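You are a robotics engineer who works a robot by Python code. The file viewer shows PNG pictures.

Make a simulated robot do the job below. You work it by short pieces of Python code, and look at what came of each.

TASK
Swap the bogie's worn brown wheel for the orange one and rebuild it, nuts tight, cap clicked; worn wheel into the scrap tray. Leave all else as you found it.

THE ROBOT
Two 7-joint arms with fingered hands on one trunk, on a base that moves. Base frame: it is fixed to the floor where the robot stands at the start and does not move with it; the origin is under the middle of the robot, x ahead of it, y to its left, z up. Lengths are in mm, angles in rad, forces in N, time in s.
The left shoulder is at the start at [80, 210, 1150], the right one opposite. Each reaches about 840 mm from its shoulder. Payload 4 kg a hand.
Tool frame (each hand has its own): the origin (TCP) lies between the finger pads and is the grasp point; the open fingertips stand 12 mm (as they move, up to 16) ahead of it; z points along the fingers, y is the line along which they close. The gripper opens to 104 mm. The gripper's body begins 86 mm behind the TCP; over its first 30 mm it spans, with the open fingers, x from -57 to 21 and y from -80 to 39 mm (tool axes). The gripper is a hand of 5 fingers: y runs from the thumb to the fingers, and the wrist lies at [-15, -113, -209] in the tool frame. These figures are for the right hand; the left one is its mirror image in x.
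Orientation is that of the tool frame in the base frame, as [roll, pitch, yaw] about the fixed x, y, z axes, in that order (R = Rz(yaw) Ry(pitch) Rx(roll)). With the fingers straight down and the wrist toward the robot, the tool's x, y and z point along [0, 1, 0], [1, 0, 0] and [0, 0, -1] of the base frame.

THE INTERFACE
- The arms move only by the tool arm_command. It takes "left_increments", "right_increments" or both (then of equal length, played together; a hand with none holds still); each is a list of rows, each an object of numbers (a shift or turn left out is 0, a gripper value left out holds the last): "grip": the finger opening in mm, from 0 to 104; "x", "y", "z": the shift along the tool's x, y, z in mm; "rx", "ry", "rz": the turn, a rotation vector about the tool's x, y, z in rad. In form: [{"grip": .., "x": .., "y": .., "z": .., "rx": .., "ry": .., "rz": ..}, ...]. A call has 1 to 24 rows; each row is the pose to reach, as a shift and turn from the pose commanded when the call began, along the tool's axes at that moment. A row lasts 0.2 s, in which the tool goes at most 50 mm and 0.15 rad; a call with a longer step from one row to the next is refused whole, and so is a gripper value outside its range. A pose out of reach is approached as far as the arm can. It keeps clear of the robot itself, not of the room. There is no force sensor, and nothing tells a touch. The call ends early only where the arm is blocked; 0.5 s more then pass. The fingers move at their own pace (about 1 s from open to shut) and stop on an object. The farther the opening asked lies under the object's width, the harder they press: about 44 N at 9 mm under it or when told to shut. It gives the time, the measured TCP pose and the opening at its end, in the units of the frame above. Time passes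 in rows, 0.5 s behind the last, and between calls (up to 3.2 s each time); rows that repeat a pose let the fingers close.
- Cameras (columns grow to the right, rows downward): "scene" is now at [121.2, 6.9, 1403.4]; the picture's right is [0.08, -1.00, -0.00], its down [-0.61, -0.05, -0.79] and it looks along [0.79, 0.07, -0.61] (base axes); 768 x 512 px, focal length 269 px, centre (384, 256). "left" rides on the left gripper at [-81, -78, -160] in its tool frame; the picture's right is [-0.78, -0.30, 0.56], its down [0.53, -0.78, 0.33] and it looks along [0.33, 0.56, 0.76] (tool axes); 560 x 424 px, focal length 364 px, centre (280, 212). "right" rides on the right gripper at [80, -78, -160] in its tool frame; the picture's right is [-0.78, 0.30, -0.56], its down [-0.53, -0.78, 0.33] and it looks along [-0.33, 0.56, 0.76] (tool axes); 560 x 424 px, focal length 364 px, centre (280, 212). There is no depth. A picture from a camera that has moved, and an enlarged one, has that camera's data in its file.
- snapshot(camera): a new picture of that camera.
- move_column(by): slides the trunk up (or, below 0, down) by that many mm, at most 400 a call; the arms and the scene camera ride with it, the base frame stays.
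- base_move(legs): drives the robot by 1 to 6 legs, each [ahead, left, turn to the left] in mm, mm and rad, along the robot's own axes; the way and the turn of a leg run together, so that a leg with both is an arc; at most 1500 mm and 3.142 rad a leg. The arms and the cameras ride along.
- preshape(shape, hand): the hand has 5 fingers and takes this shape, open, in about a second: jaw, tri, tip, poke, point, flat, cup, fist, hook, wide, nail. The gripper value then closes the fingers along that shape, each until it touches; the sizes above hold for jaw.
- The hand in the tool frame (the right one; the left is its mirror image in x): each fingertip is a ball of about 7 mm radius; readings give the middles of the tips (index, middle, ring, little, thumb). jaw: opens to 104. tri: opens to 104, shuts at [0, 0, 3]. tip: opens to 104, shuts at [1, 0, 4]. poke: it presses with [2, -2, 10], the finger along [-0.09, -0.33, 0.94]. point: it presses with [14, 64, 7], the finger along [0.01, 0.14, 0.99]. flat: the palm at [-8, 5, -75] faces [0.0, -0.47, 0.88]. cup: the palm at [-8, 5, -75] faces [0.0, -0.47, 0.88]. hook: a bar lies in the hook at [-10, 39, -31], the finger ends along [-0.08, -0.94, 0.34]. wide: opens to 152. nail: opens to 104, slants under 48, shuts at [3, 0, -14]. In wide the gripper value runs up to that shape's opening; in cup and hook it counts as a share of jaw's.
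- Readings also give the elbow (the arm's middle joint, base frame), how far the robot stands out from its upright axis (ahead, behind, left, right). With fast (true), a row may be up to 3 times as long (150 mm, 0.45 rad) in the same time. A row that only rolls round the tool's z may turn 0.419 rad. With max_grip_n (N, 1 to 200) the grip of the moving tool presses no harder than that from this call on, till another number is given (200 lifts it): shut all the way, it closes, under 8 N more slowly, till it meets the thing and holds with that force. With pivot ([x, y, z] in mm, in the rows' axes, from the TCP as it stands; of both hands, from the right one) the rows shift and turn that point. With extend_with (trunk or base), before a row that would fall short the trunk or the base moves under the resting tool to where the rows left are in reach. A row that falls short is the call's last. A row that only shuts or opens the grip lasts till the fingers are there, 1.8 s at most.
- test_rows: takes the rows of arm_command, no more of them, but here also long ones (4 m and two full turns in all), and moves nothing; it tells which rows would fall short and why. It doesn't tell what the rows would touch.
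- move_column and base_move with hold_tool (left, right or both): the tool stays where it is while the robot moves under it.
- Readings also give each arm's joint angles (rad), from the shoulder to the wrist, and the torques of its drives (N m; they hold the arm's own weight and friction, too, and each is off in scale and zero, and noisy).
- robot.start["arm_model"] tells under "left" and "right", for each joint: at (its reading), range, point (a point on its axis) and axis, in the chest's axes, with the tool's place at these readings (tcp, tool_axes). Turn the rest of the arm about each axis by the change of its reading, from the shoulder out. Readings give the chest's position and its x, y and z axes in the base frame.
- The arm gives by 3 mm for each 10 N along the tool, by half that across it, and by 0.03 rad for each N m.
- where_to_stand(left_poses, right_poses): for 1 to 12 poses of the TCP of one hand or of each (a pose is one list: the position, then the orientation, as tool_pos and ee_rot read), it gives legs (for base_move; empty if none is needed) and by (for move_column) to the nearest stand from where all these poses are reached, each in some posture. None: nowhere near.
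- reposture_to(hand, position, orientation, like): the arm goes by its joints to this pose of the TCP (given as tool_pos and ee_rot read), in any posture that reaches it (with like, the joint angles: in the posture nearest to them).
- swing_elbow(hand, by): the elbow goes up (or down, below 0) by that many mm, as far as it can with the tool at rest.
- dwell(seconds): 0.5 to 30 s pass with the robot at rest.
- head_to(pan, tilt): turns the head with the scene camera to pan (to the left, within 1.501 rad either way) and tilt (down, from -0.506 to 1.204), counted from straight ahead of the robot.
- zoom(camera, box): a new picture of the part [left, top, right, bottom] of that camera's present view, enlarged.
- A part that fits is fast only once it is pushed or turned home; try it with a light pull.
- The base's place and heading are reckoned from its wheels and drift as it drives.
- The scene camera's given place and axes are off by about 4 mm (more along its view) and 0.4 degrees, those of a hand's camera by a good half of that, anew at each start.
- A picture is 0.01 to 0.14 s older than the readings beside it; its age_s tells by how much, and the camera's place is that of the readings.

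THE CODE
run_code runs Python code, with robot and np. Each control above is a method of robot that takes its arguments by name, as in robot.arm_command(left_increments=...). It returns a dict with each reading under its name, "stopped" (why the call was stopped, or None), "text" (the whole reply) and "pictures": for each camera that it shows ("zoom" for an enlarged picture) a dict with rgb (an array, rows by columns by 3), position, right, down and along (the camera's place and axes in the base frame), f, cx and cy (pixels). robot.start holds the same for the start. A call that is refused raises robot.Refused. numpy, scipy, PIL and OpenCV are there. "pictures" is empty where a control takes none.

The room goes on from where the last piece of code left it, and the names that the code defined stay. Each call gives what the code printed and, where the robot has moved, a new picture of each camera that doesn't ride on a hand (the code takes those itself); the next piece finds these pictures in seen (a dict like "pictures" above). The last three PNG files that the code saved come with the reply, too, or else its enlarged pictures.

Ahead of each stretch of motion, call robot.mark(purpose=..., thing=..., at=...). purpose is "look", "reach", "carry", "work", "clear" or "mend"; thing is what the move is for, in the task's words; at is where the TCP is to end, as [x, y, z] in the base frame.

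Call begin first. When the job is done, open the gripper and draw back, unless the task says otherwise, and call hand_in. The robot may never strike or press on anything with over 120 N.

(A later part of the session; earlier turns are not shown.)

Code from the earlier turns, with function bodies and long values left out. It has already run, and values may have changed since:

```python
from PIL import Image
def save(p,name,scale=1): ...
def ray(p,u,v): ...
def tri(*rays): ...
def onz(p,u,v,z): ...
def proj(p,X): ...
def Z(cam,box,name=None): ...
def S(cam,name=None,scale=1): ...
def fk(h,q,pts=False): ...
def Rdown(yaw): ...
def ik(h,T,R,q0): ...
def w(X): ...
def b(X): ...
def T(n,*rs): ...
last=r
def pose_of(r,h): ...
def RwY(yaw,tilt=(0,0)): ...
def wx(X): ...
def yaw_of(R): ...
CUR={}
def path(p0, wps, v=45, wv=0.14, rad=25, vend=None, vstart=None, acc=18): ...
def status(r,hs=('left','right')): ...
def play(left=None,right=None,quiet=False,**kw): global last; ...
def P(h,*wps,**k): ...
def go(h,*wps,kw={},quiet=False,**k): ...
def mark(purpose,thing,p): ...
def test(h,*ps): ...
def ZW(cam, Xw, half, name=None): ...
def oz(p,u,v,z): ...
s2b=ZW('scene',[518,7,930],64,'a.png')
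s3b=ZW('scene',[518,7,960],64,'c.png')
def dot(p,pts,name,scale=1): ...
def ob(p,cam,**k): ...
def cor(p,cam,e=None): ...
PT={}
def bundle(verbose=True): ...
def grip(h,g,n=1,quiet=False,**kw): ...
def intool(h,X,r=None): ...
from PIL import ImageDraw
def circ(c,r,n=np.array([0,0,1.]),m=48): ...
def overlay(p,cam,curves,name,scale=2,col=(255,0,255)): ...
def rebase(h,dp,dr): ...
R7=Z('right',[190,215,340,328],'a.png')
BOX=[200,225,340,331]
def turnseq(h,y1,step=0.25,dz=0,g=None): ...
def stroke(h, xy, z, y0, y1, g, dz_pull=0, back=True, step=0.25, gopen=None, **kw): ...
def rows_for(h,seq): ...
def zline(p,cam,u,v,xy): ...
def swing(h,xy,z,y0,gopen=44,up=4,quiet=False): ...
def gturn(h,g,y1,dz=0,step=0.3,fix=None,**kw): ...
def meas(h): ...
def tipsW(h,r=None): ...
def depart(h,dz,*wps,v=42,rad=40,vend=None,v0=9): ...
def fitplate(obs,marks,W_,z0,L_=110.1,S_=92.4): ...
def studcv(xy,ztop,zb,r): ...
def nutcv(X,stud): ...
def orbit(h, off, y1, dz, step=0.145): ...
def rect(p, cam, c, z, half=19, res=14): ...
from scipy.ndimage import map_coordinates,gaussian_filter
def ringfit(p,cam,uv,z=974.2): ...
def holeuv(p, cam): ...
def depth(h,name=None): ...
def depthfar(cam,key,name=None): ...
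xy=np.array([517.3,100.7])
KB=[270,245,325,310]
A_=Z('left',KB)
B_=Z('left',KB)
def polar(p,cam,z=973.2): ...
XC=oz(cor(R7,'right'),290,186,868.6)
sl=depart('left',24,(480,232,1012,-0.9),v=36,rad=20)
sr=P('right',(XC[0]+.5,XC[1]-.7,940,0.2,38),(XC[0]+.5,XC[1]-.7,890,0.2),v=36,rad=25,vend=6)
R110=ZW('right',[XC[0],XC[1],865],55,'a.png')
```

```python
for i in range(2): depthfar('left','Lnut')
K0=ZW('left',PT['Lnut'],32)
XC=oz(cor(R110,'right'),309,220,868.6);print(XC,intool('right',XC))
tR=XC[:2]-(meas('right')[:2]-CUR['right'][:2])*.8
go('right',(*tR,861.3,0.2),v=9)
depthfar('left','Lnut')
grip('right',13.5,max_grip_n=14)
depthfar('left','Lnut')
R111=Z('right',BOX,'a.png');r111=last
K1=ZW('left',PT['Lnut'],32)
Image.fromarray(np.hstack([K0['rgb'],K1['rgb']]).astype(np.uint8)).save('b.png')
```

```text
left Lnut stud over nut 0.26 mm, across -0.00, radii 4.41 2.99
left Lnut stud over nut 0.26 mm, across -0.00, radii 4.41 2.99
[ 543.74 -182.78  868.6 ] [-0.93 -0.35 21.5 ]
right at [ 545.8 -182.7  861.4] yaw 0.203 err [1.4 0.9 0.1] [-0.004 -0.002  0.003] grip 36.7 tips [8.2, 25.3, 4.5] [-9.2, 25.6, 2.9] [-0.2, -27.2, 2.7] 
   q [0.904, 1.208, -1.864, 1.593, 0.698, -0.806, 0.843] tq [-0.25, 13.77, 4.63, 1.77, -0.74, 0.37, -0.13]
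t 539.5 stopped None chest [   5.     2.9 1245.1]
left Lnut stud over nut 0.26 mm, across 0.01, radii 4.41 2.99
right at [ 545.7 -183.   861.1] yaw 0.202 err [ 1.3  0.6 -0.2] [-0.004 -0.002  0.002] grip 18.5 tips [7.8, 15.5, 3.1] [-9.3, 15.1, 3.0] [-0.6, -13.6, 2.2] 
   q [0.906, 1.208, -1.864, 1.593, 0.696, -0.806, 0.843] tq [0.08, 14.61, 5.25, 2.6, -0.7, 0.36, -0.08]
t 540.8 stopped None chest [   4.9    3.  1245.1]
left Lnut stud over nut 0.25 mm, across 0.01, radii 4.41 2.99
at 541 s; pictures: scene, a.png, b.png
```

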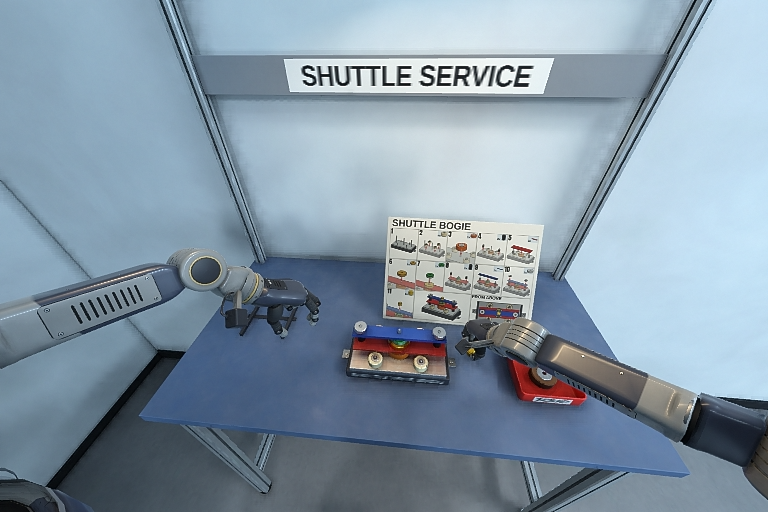

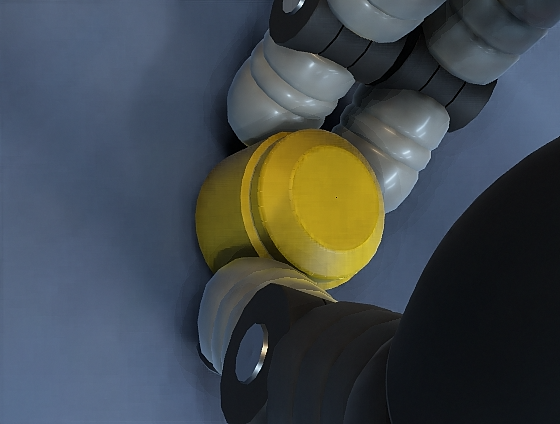

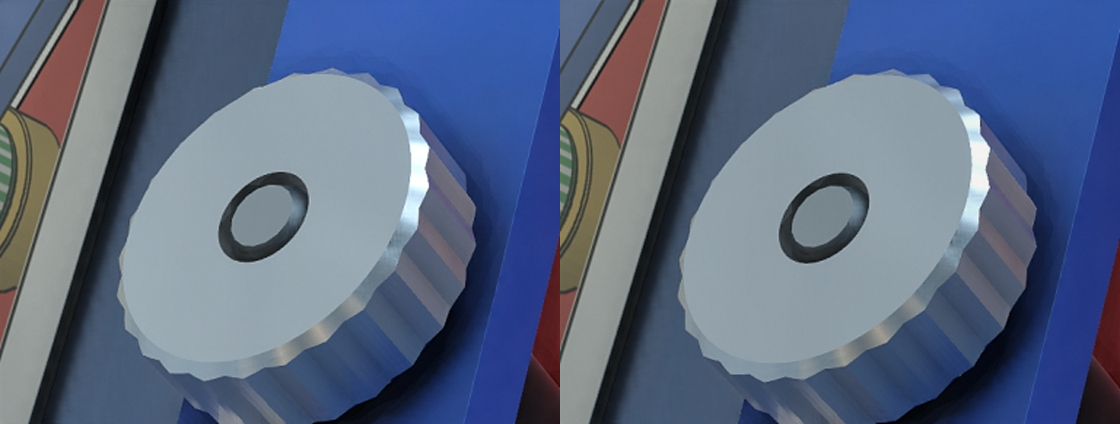

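```python
mark('carry','cap',(516.5,8.4,990))
play(right=depart('right',10,(544,-180,1010,0.2),(516.5,8.4,1012,0.2),(516.5,8.4,989.5,0.2),v=38,vend=4,v0=6,rad=30))
R112=Z('right',BOX);s112=ZW('scene',[516,8.7,975],25);L112=ZW('left',[516,8.7,980],35)
zt=meas('right')[2]+7.5
def capcv(c): return [circ([516.1,8.7,961],4),circ(c,6.9),circ(c-[0,0,7],11),circ(c-[0,0,18.8],11)]
cv=capcv(np.array([516.1,8.7,zt]))
overlay(R112,'right',cv,'a.png',scale=2);overlay(s112,'scene',cv,'b.png',scale=1);overlay(L112,'left',cv,'c.png',scale=1)
```

```text
right at [516.7   9.5 990.2] yaw 0.202 err [0.2 1.1 0.7] [-0.004 -0.002  0.002] grip 18.2 tips [7.8, 15.5, 3.1] [-9.3, 15.1, 3.0] [1.6, -12.6, 1.5] 
   q [0.335, 1.47, -1.656, 1.674, 0.843, -1.26, 1.267] tq [0.15, 16.88, 5.56, 1.04, -1.1, 0.2, -0.05]
t 544.3 stopped None chest [   5.7    3.9 1249.4]
at 544 s; pictures: scene, a.png, b.png, c.png
```

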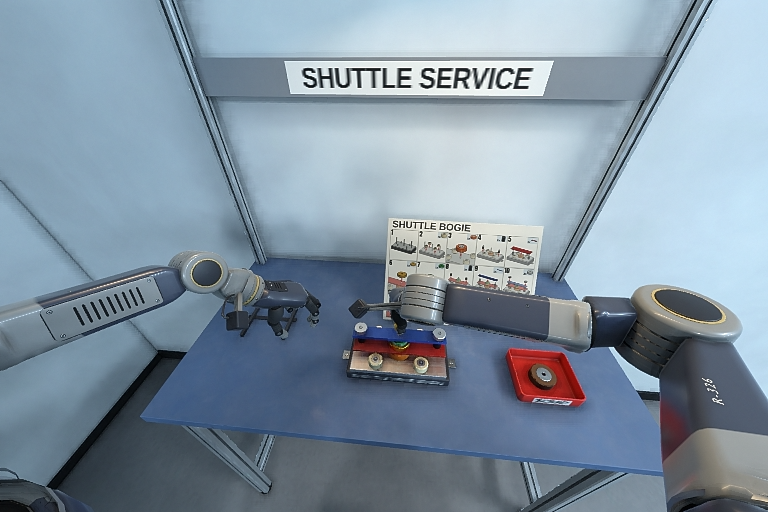

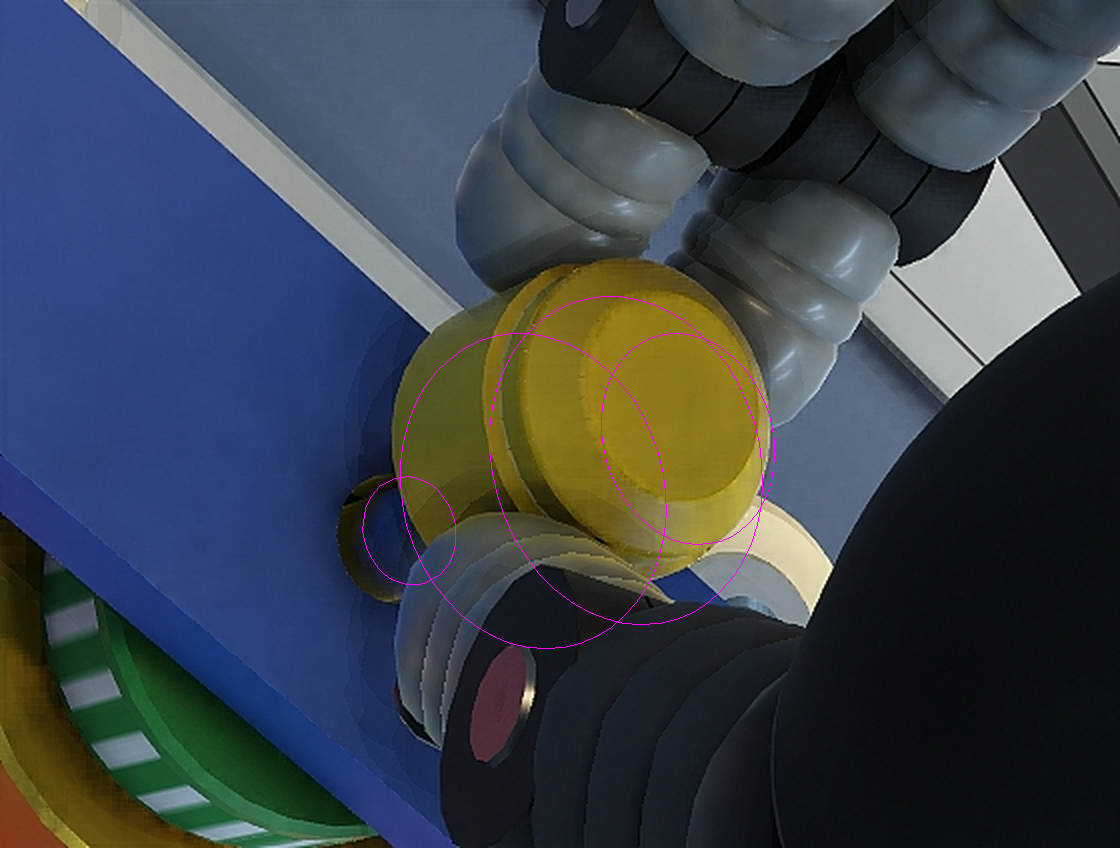

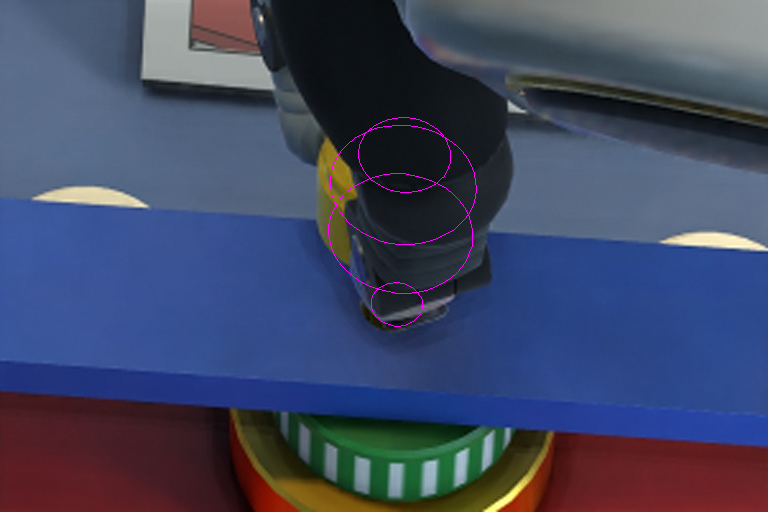

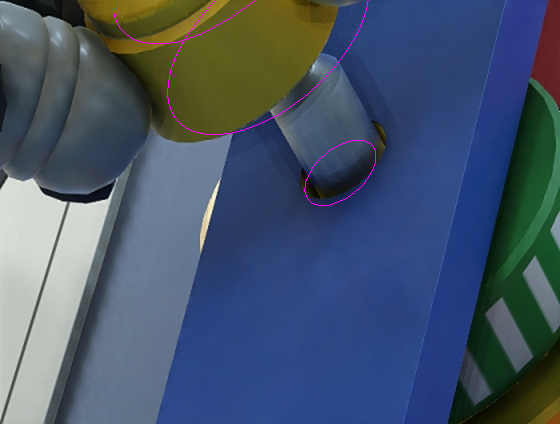

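```python
print(oz(cor(R112,'right'),336,197,zt))
go('right',(514.0,6.7,987,0.2),v=3)
R113=Z('right',BOX);L113=ZW('left',[516,8.7,980],35)
zt=meas('right')[2]+7.5;cv=capcv(np.array([516.1,8.7,zt]))
overlay(R113,'right',cv,'a.png',scale=1);overlay(L113,'left',cv,'c.png',scale=1)
```

```text
[517.63  11.21 997.7 ]
right at [512.9   7.  987.8] yaw 0.202 err [-1.1  0.3  0.8] [-0.004 -0.002  0.002] grip 18.2 tips [7.8, 15.5, 3.1] [-9.7, 13.8, 2.8] [1.6, -12.6, 1.5] 
   q [0.344, 1.464, -1.662, 1.688, 0.833, -1.26, 1.274] tq [-0.03, 15.94, 5.15, 0.81, -1.31, 0.18, -0.03]
t 545.0 stopped None chest [   5.7    3.9 1249.4]
at 545 s; pictures: scene, a.png, c.png
```

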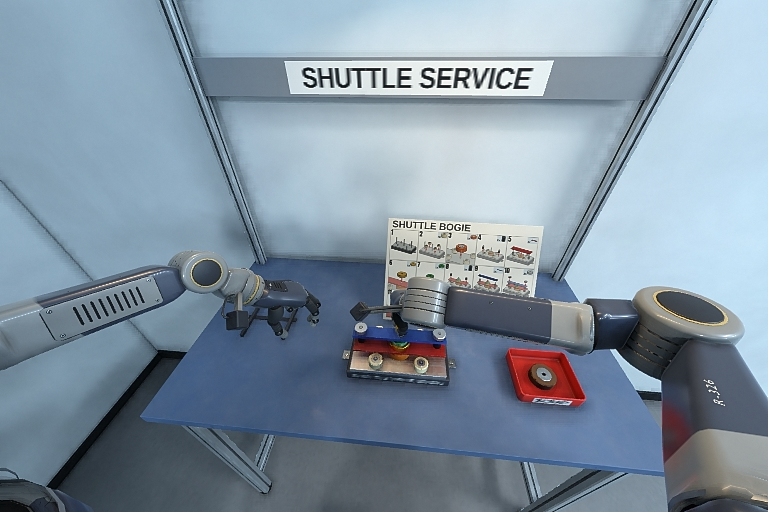

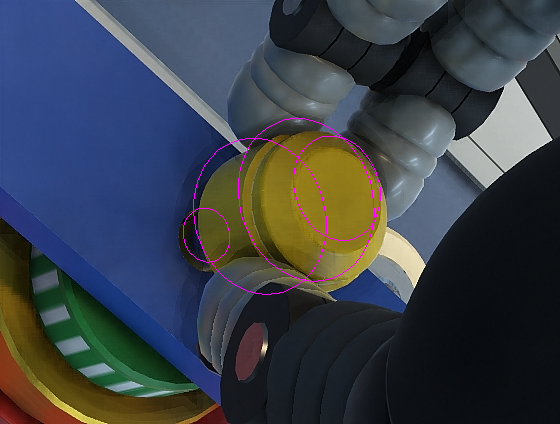

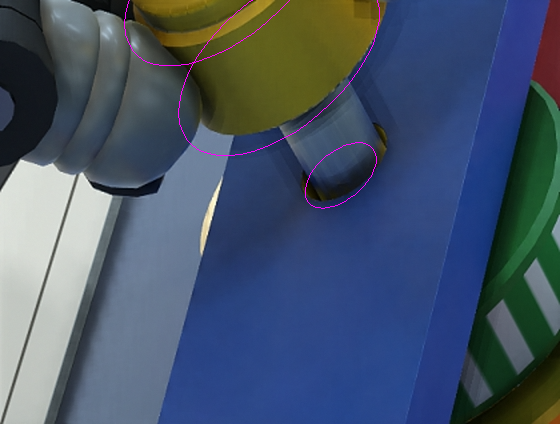

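```python
mark('work','cap',(514.5,7.2,970))
go('right',(514.5,7.2,984,0.2),(514.5,7.2,974,0.2),v=3,rad=.5,vend=2)
R114=Z('right',BOX,'a.png');L114=ZW('left',[516,8.7,972],35)
overlay(L114,'left',capcv(np.array([516.1,8.7,979.8])),'c.png',scale=1)
```

```text
right at [515.2   9.6 974.6] yaw 0.202 err [0.7 2.4 0.6] [-0.004 -0.002  0.002] grip 18.9 tips [8.7, 15.2, 3.1] [-9.7, 13.8, 2.8] [0.4, -12.9, 1.6] 
   q [0.34, 1.436, -1.682, 1.676, 0.801, -1.244, 1.283] tq [0.29, 15.28, 4.93, 0.98, -1.33, 0.12, -0.15]
t 546.5 stopped None chest [   5.5    4.  1249.4]
at 546 s; pictures: scene, a.png, c.png
```

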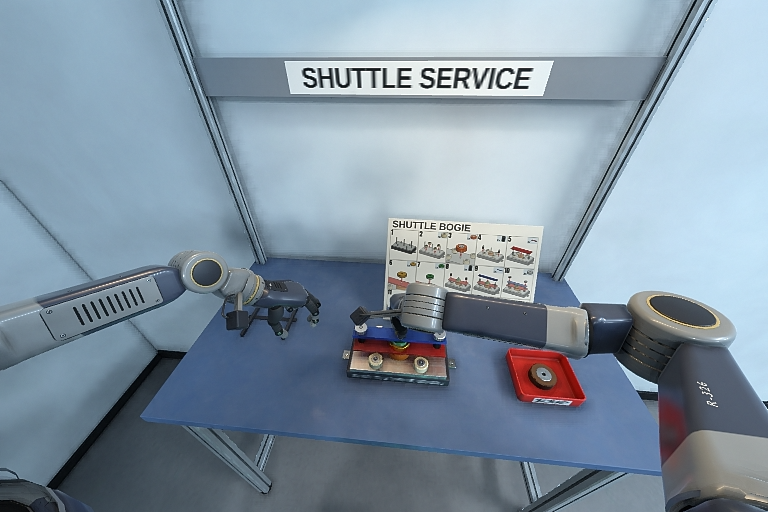

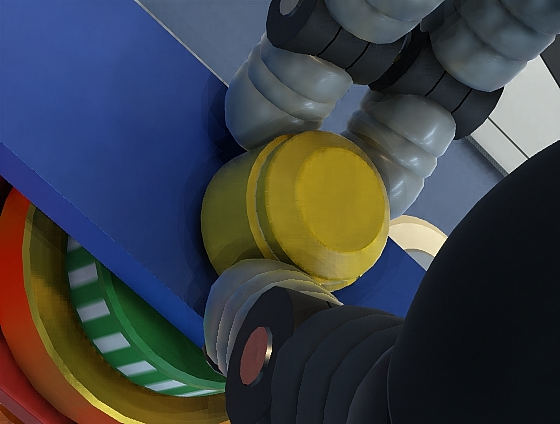

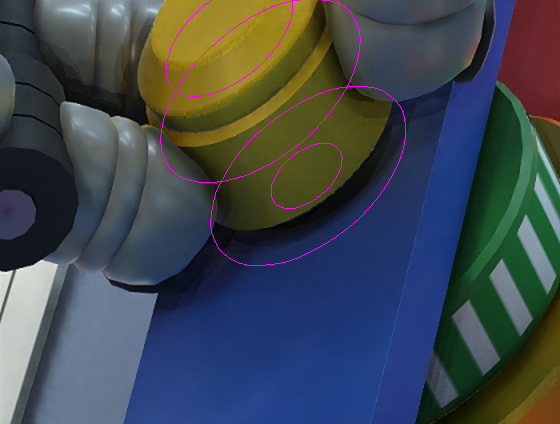

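```python
go('right',(514.7,7.8,967.5,0.2),v=2)
R115=Z('right',BOX,'a.png');L115=ZW('left',[516,8.7,972],35)
overlay(L115,'left',capcv(np.array([516.1,8.7,979.8])),'c.png',scale=1)
```

```text
right at [513.2   9.6 971. ] yaw 0.201 err [-1.5  1.8  3.5] [ 0.    -0.006  0.001] grip 19.0 tips [7.8, 10.9, 1.2] [-9.7, 11.9, 2.3] [-0.7, -9.2, 0.3] 
   q [0.34, 1.424, -1.688, 1.672, 0.787, -1.237, 1.285] tq [0.41, 13.91, 3.35, -0.1, -1.02, 0.11, -0.16]
t 547.7 stopped None chest [   3.5    3.2 1248.7]
at 548 s; pictures: scene, a.png, c.png
```

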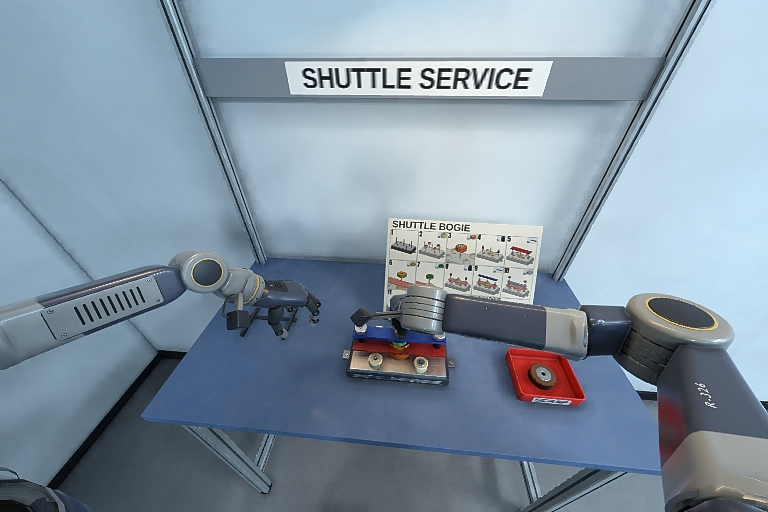

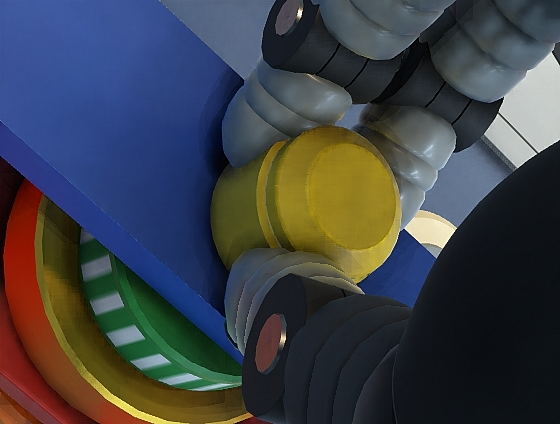

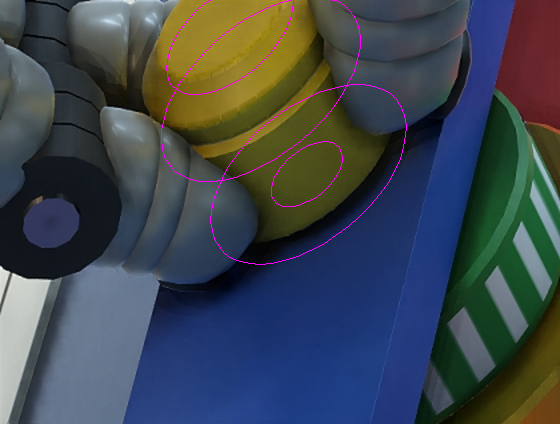

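```python
mark('work','cap',(516.3,8.3,998))
p=CUR['right'].copy();p[2]=971
play(right=[(p,None),(p,38)],quiet=True)
R116=ZW('right',[517,7,972],50,'a.png')
go('right',(516.3,8.0,1000,0.2),v=10,vstart=4)
L116=ZW('left',[516,8.7,972],35);overlay(L116,'left',capcv(np.array([516.1,8.7,979.8])),'c.png',scale=1)
R117=ZW('right',[517,7,972],50);overlay(R117,'right',capcv(np.array([516.1,8.7,979.8])),'b.png',scale=1)
```

```text
right at [514.7   8.3 999.6] yaw 0.201 err [-1.6  0.3 -0.4] [-0.    -0.004  0.001] grip 38.4 tips [9.9, 27.0, 4.2] [-8.8, 25.5, 4.5] [0.1, -27.2, 3.1] 
   q [0.34, 1.489, -1.63, 1.686, 0.867, -1.279, 1.257] tq [0.27, 16.02, 5.18, 1.21, -1.32, 0.21, -0.12]
t 550.6 stopped None chest [   5.7    4.7 1246.6]
at 551 s; pictures: scene, a.png, c.png, b.png
```

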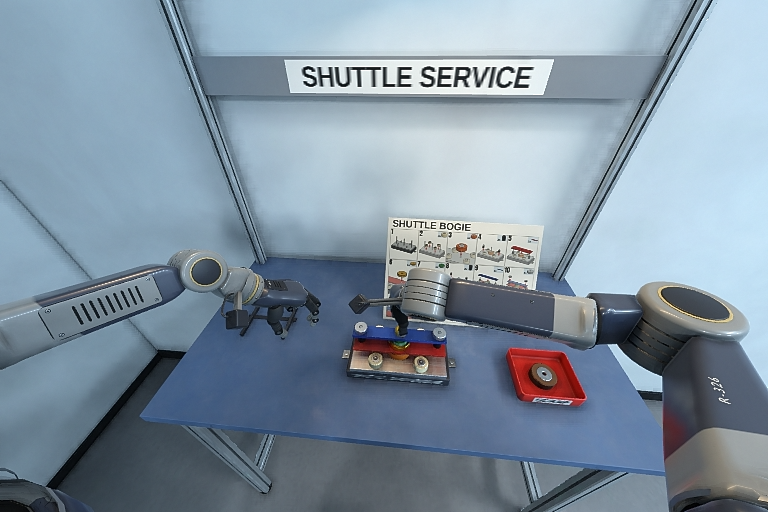

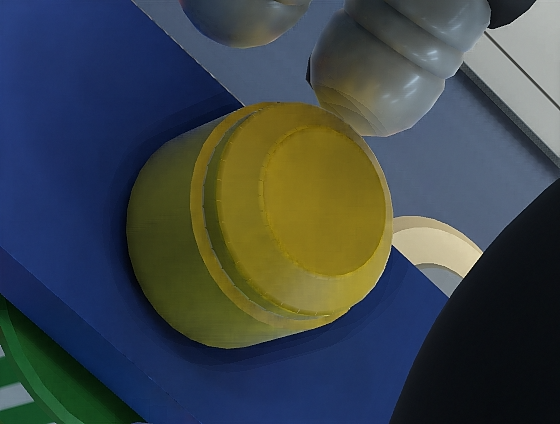

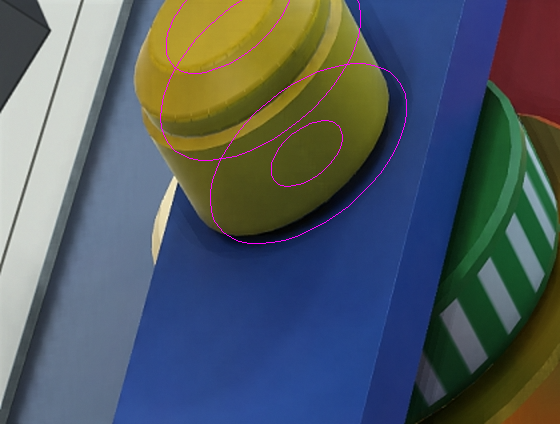

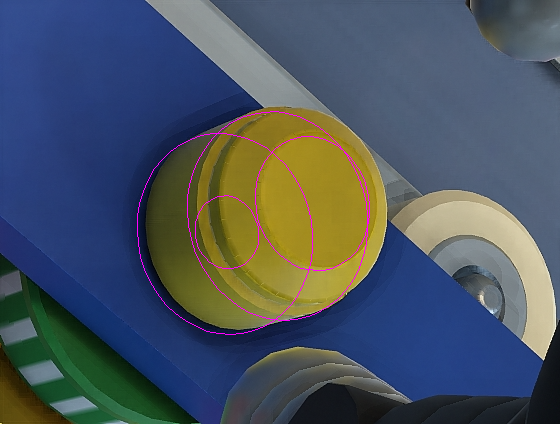

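```python
r=robot.preshape(shape='poke',hand='right');last=r;print(r['right_fingertips'],r['right_gripper_width'])
go('right',(519.6,6.9,992,0.2),v=4)
BL=[float(v) for v in (np.r_[proj(S('left'),b([516,8.7,975])),proj(S('left'),b([516,8.7,975]))]+[-40,-30,40,30])];BL[1]=max(BL[1],0);BL[3]=BL[1]+60
L118=Z('left',BL,'a.png');R118=Z('right',BOX,'b.png')
print([w(x) for x in tipsW('right')])
```

```text
[[2.2, 4.0, 4.3], [-9.4, -3.9, -41.5], [-24.3, -6.9, -51.9], [-39.0, -8.7, -56.8], [9.7, -1.2, -37.4]] 0.0
right at [519.    7.2 992.5] yaw 0.201 err [-0.6  0.3  0.5] [-0.    -0.004  0.001] grip 0.0 tips [1.9, 0.8, 3.7] [-8.6, -4.1, -46.6] [6.0, -1.9, -41.2] 
   q [0.34, 1.473, -1.642, 1.67, 0.85, -1.264, 1.253] tq [0.17, 16.33, 5.28, 1.19, -1.1, 0.19, -0.02]
t 553.3 stopped None chest [   5.7    4.5 1246.6]
[array([519.4,   9.2, 988.8]), array([ 516.5,   -2. , 1039.1]), array([ 516.4,  -19.1, 1048.1]), array([ 517.7,  -31.5, 1054.2]), array([ 515.8,   12.7, 1033.7])]
at 553 s; pictures: scene, a.png, b.png
```

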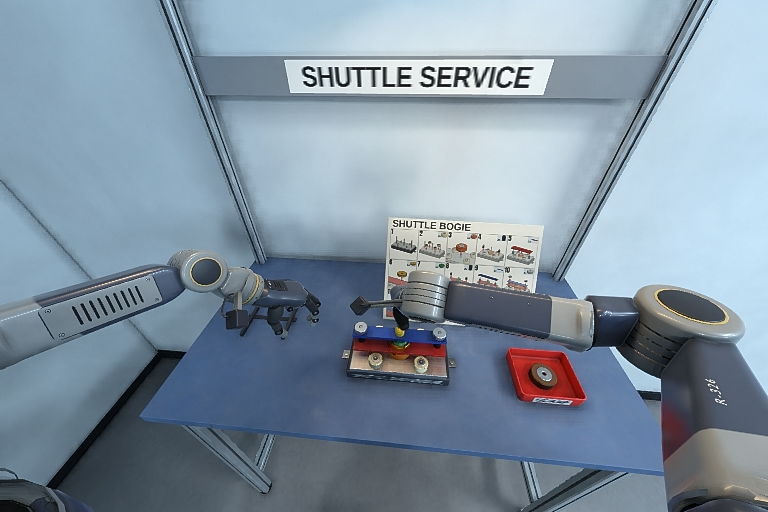

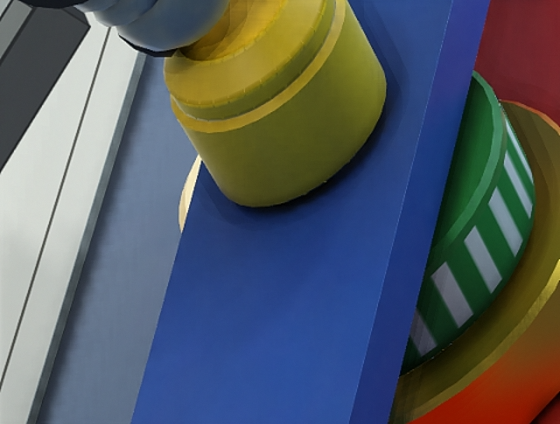

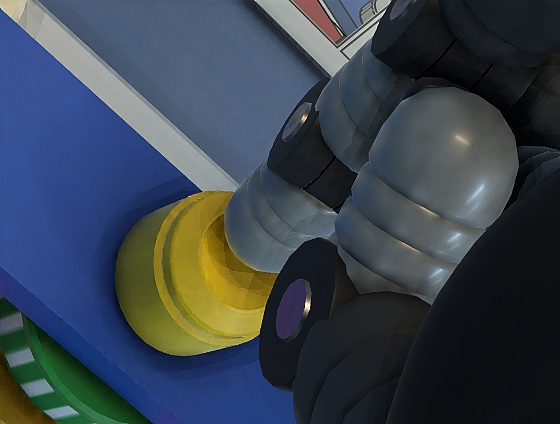

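```python
go('right',(516.6,6.6,992,0.2),(516.6,6.6,984.5,0.2),v=2.5,rad=.5)
L119=Z('left',BL,'a.png');R119=Z('right',BOX,'b.png')
print([w(x) for x in tipsW('right')][0])
```

```text
right at [515.9   8.9 991.9] yaw 0.203 err [-0.7  2.3  7.4] [ 0.004 -0.012  0.003] grip 0.0 tips [3.4, -2.3, 2.1] [-8.6, -4.1, -46.6] [6.0, -1.9, -41.2] 
   q [0.344, 1.478, -1.656, 1.682, 0.843, -1.255, 1.272] tq [-0.26, 9.58, 0.95, 0.88, 0.74, -0.03, -0.15]
t 554.5 stopped None chest [   3.3    3.6 1245.6]
[513.   11.8 989.8]
at 555 s; pictures: scene, a.png, b.png
```

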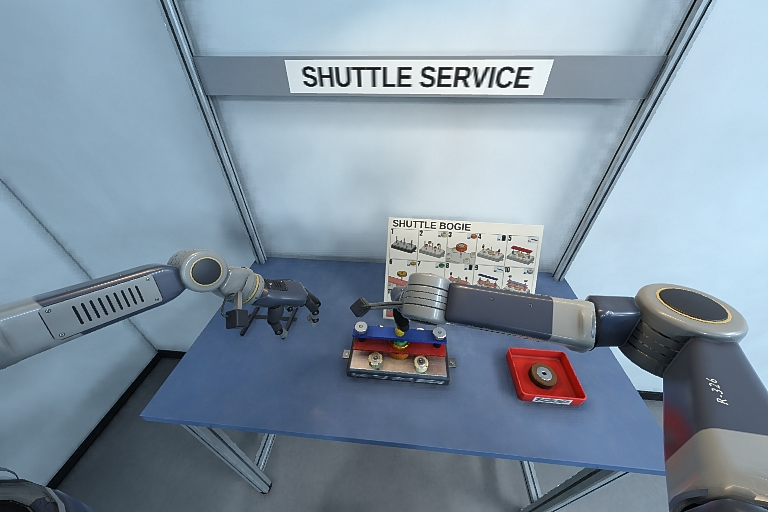

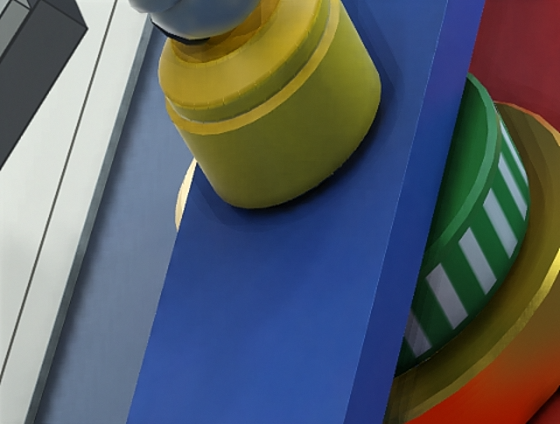

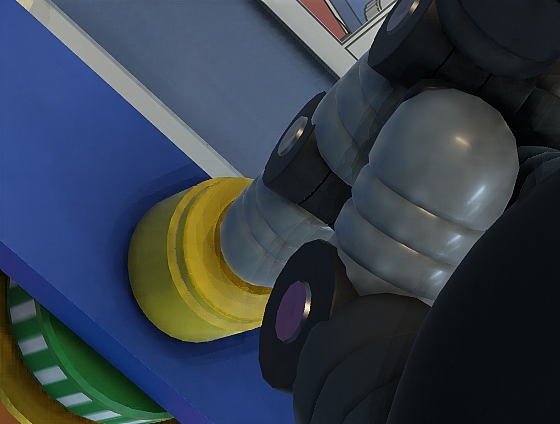

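```python
import os,glob
print(os.getcwd(), sorted(glob.glob('*.png'))[:400])
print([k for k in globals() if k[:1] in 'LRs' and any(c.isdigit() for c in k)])
p1=Z('left',BL,'L120.png')
p2=ZW('scene',[516,8,965],32,'s120.png')
p3=S('left','L120full.png',2)
```

```text
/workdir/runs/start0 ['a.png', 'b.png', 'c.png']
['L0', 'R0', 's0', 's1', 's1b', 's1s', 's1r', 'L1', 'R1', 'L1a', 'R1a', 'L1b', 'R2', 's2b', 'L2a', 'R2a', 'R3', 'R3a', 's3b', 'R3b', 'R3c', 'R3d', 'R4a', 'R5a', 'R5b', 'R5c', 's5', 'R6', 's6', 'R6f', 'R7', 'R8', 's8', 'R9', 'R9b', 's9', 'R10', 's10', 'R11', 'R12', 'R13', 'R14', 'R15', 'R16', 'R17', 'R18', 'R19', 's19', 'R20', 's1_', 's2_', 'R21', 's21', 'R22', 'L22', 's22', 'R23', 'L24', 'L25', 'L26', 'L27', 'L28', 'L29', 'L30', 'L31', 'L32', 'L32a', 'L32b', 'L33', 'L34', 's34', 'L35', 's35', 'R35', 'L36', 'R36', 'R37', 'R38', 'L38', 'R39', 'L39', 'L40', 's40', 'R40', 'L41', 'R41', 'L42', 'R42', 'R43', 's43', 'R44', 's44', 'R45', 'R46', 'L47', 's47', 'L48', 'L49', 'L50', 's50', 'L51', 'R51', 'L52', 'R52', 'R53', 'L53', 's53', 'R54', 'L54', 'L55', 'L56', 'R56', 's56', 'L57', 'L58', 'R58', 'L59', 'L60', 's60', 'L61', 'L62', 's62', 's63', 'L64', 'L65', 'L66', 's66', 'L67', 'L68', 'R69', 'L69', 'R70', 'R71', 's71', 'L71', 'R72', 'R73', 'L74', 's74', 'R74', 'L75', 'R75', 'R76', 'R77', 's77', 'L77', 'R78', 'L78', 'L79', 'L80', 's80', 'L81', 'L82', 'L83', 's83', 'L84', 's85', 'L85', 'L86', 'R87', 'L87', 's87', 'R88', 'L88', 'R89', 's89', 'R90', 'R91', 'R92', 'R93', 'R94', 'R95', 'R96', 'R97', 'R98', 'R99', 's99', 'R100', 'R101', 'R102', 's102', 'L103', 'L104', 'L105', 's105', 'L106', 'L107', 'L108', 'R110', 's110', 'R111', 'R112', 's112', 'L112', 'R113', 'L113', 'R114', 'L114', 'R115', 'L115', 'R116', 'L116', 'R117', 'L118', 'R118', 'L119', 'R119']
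at 555 s; pictures: L120.png, s120.png, L120full.png
```

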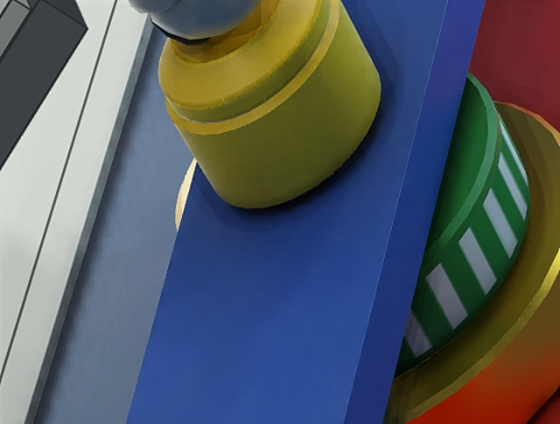

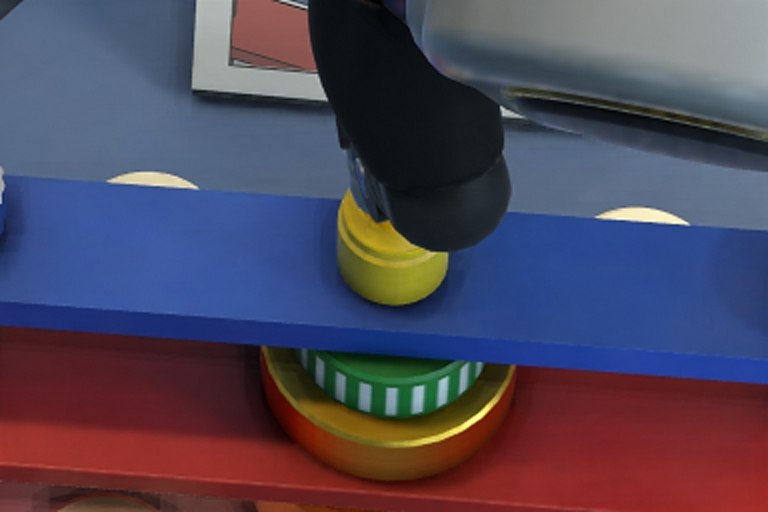

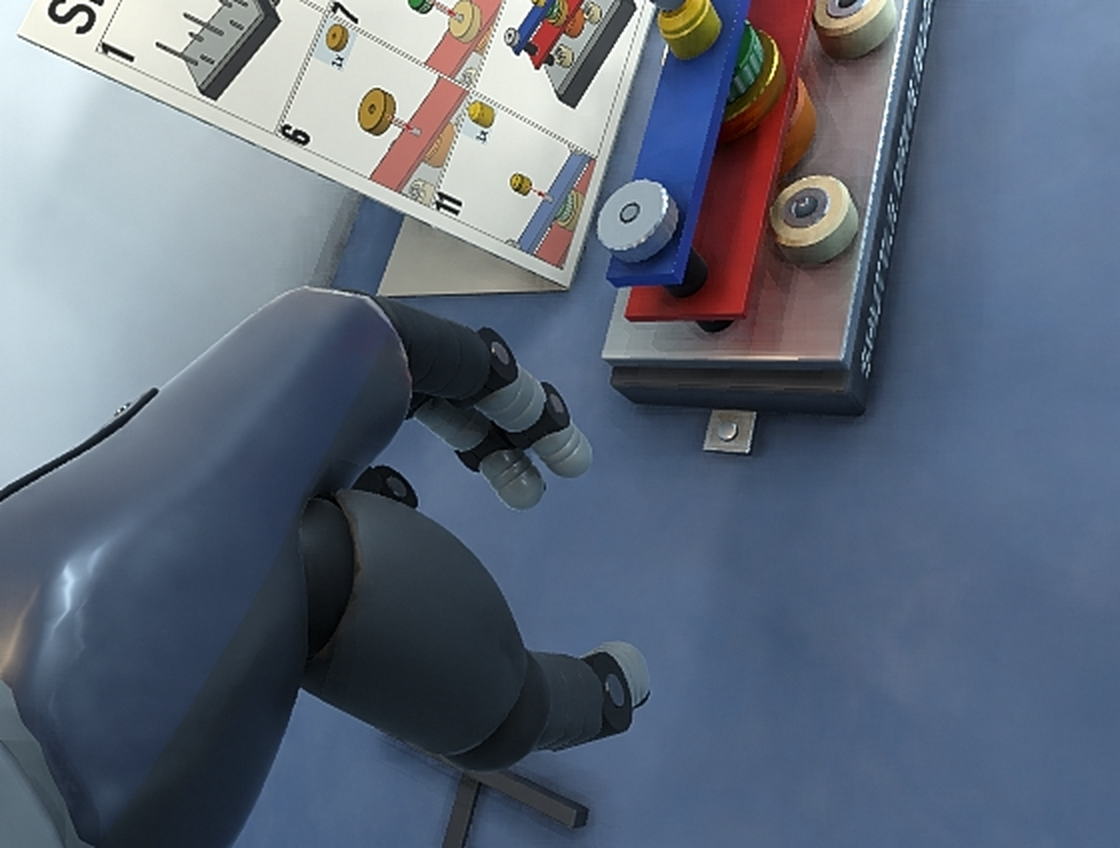

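```python
s120=p2;L120=p1
c=np.array([516.1,8.7,979.8])
overlay(s3b,'scene',capcv(c),'a.png',1)
overlay(s120,'scene',capcv(c),'b.png',1)
overlay(L120,'left',capcv(c),'c.png',2)
for p in (s2b,s3b,s120): print({k:np.round(v,3) for k,v in p.items() if k!='rgb' and not isinstance(v,str)})
```

```text
{'position': array([ 561.7,  -56.9, 1493.6]), 'right': array([ 0.24 , -0.971, -0.   ]), 'down': array([-0.597, -0.147, -0.789]), 'along': array([ 0.766,  0.19 , -0.615]), 'f': np.float64(1614.4), 'cx': np.float64(297.0), 'cy': np.float64(-243.5), 'age_s': np.float64(0.036)}
{'position': array([ 561.8,  -55.9, 1493. ]), 'right': array([ 0.24 , -0.971,  0.   ]), 'down': array([-0.597, -0.148, -0.789]), 'along': array([ 0.766,  0.189, -0.615]), 'f': np.float64(1614.4), 'cx': np.float64(292.8), 'cy': np.float64(-197.3), 'age_s': np.float64(0.025)}
{'position': array([ 559.6,  -55.5, 1499.6]), 'right': array([ 0.24 , -0.971,  0.001]), 'down': array([-0.596, -0.148, -0.79 ]), 'along': array([ 0.766,  0.189, -0.614]), 'f': np.float64(3226.2), 'cx': np.float64(204.1), 'cy': np.float64(-659.5), 'age_s': np.float64(0.036)}
at 555 s; pictures: a.png, b.png, c.png
```

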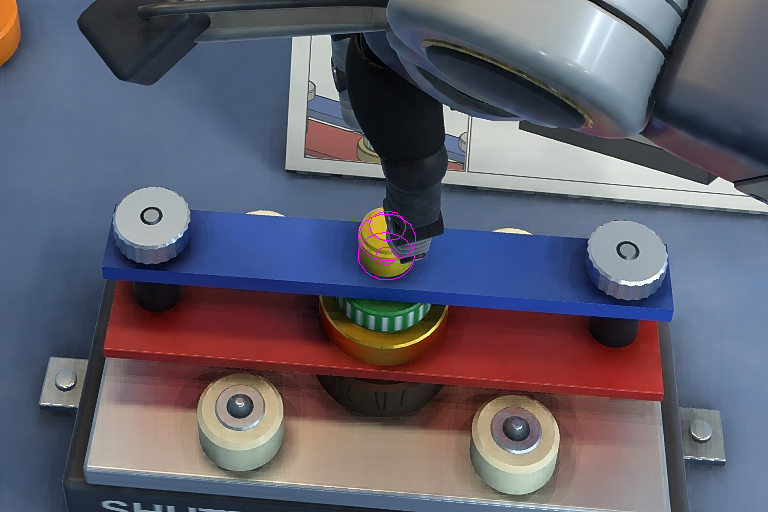

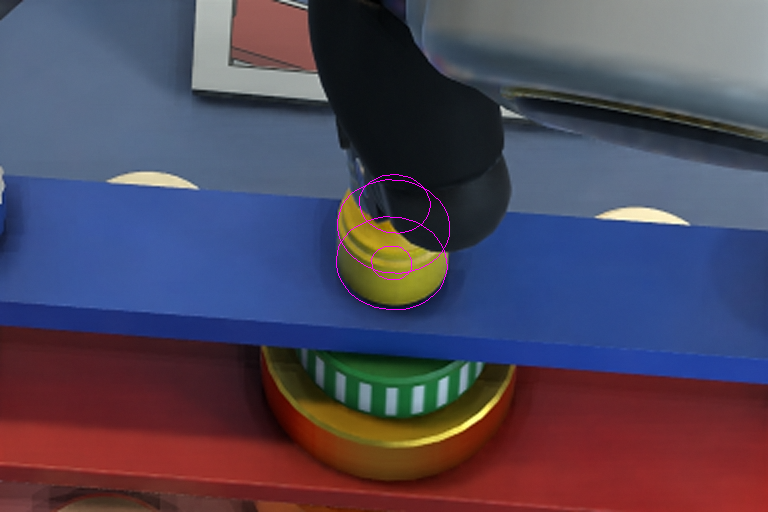

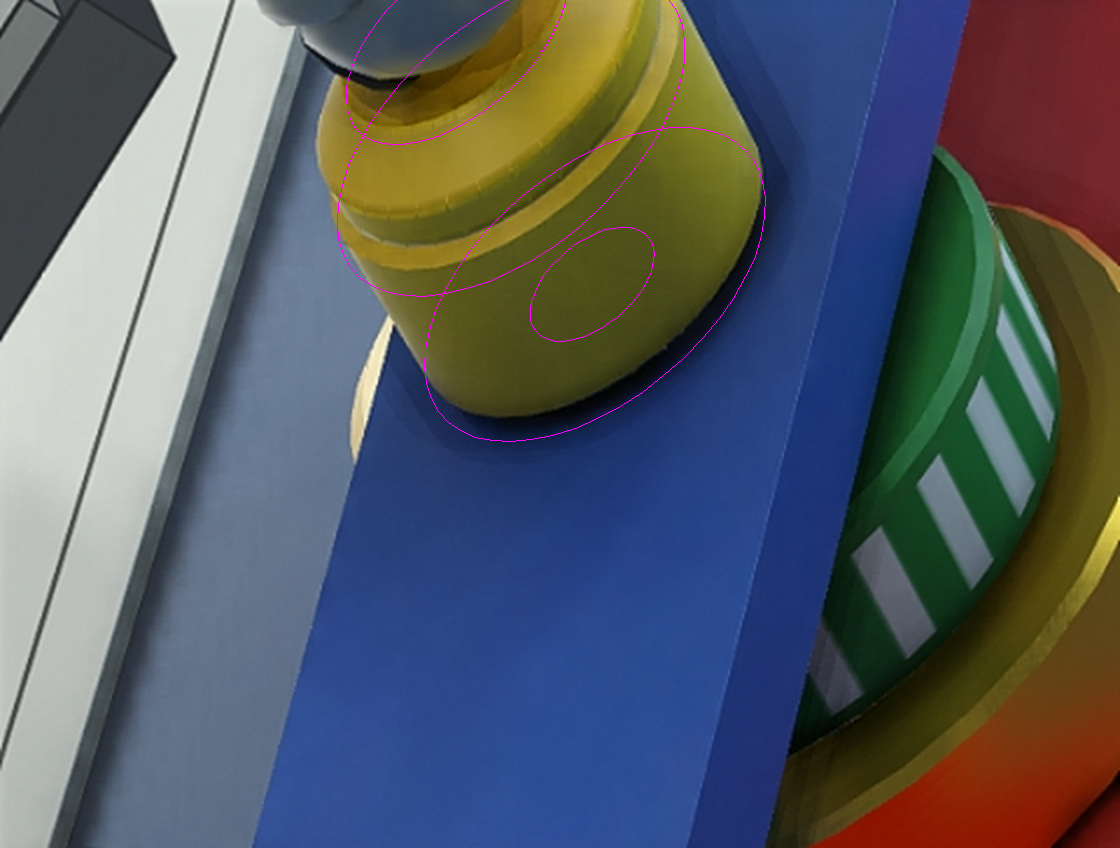

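```python
print([np.round(wx(t),1) for t in tipsW('right')][:1], [np.round(t,1) for t in tipsW('right')][:1])
mark('work','yellow cap',(517.6,5.6,990))
seq=[(np.array([516.6+1.2*t,6.6-1.2*t,984.5-4.5*t,0.2]),None) for t in (1/3,2/3,1)]
play(right=seq)
print([np.round(t,1) for t in tipsW('right')][:1])
L121=Z('left',BL);overlay(L121,'left',capcv(c),'c.png',2)
```

```text
[array([513. ,  11.8, 989.8])] [array([945.9,   7.2, 989.8])]
right at [518.8   8.2 991.1] yaw 0.204 err [ 1.   2.8 11.1] [ 0.01  -0.016  0.004] grip 0.0 tips [2.8, -2.3, 1.8] [-8.6, -4.1, -46.6] [6.0, -1.9, -41.2] 
   q [0.347, 1.475, -1.655, 1.677, 0.838, -1.244, 1.269] tq [-0.11, 6.8, -1.82, 0.64, 2.11, -0.72, -0.36]
t 555.6 stopped None chest [   2.5    4.  1245.6]
[array([949.1,   6.3, 989.3])]
at 556 s; pictures: scene, c.png
```

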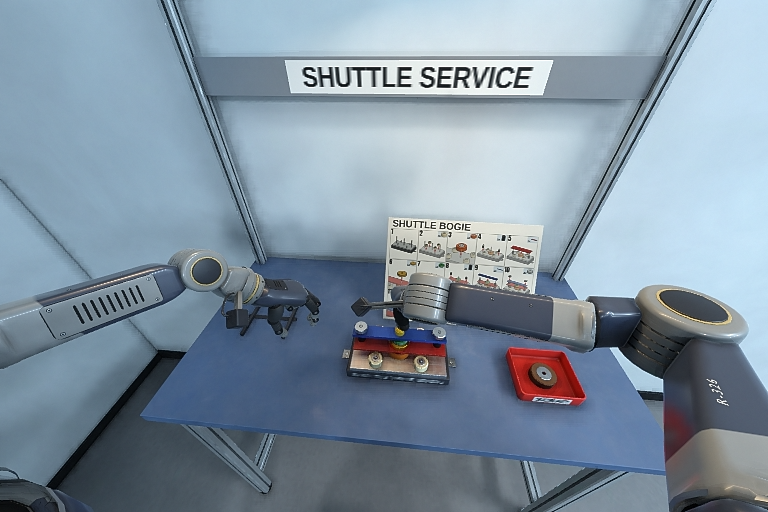

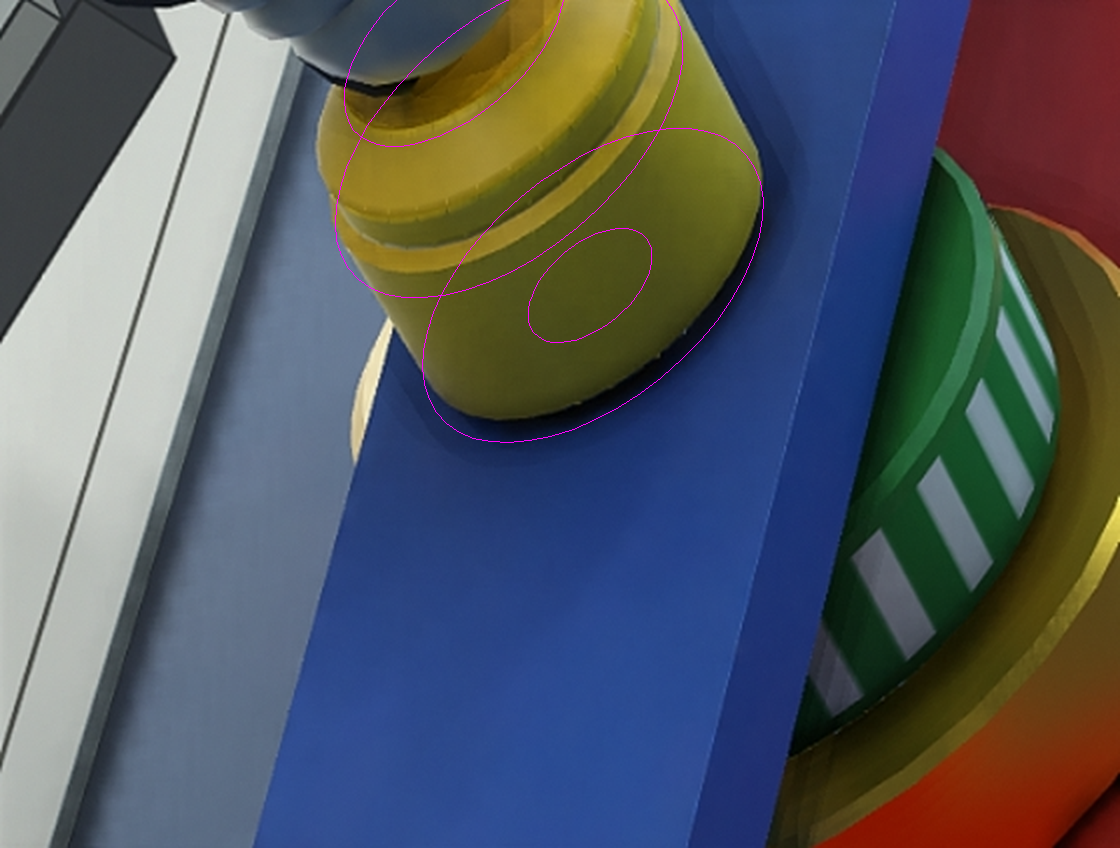

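```python
s121=ZW('scene',[516,8,955],64)
def cropW(p,cam,X,half,scale):
    q=cor(p,cam);u,v=proj(q,b(X));im=Image.fromarray(p['rgb'].astype(np.uint8))
    return im.transform((int(2*half*scale),int(2*half*scale)),Image.AFFINE,(1/scale,0,u+.5-half,0,1/scale,v+.5-half),Image.BICUBIC)
rowsI=[]
for p in (s2b,s3b,s121):
    ims=[cropW(p,'scene',X,45,4.5) for X in ([516.3,101,974.5],[516.1,8.7,968],[516,-83.7,974.5])]
    for im in ims:
        d=ImageDraw.Draw(im);w_=im.width
        d.line([w_/2,0,w_/2,w_],fill=(255,0,255));d.line([0,w_/2,w_,w_/2],fill=(255,0,255))
    rowsI.append(np.hstack([np.array(i) for i in ims]))
Image.fromarray(np.vstack(rowsI)).save('a.png');print(s121['f'])
```

```text
1613.1
at 556 s; pictures: a.png
```

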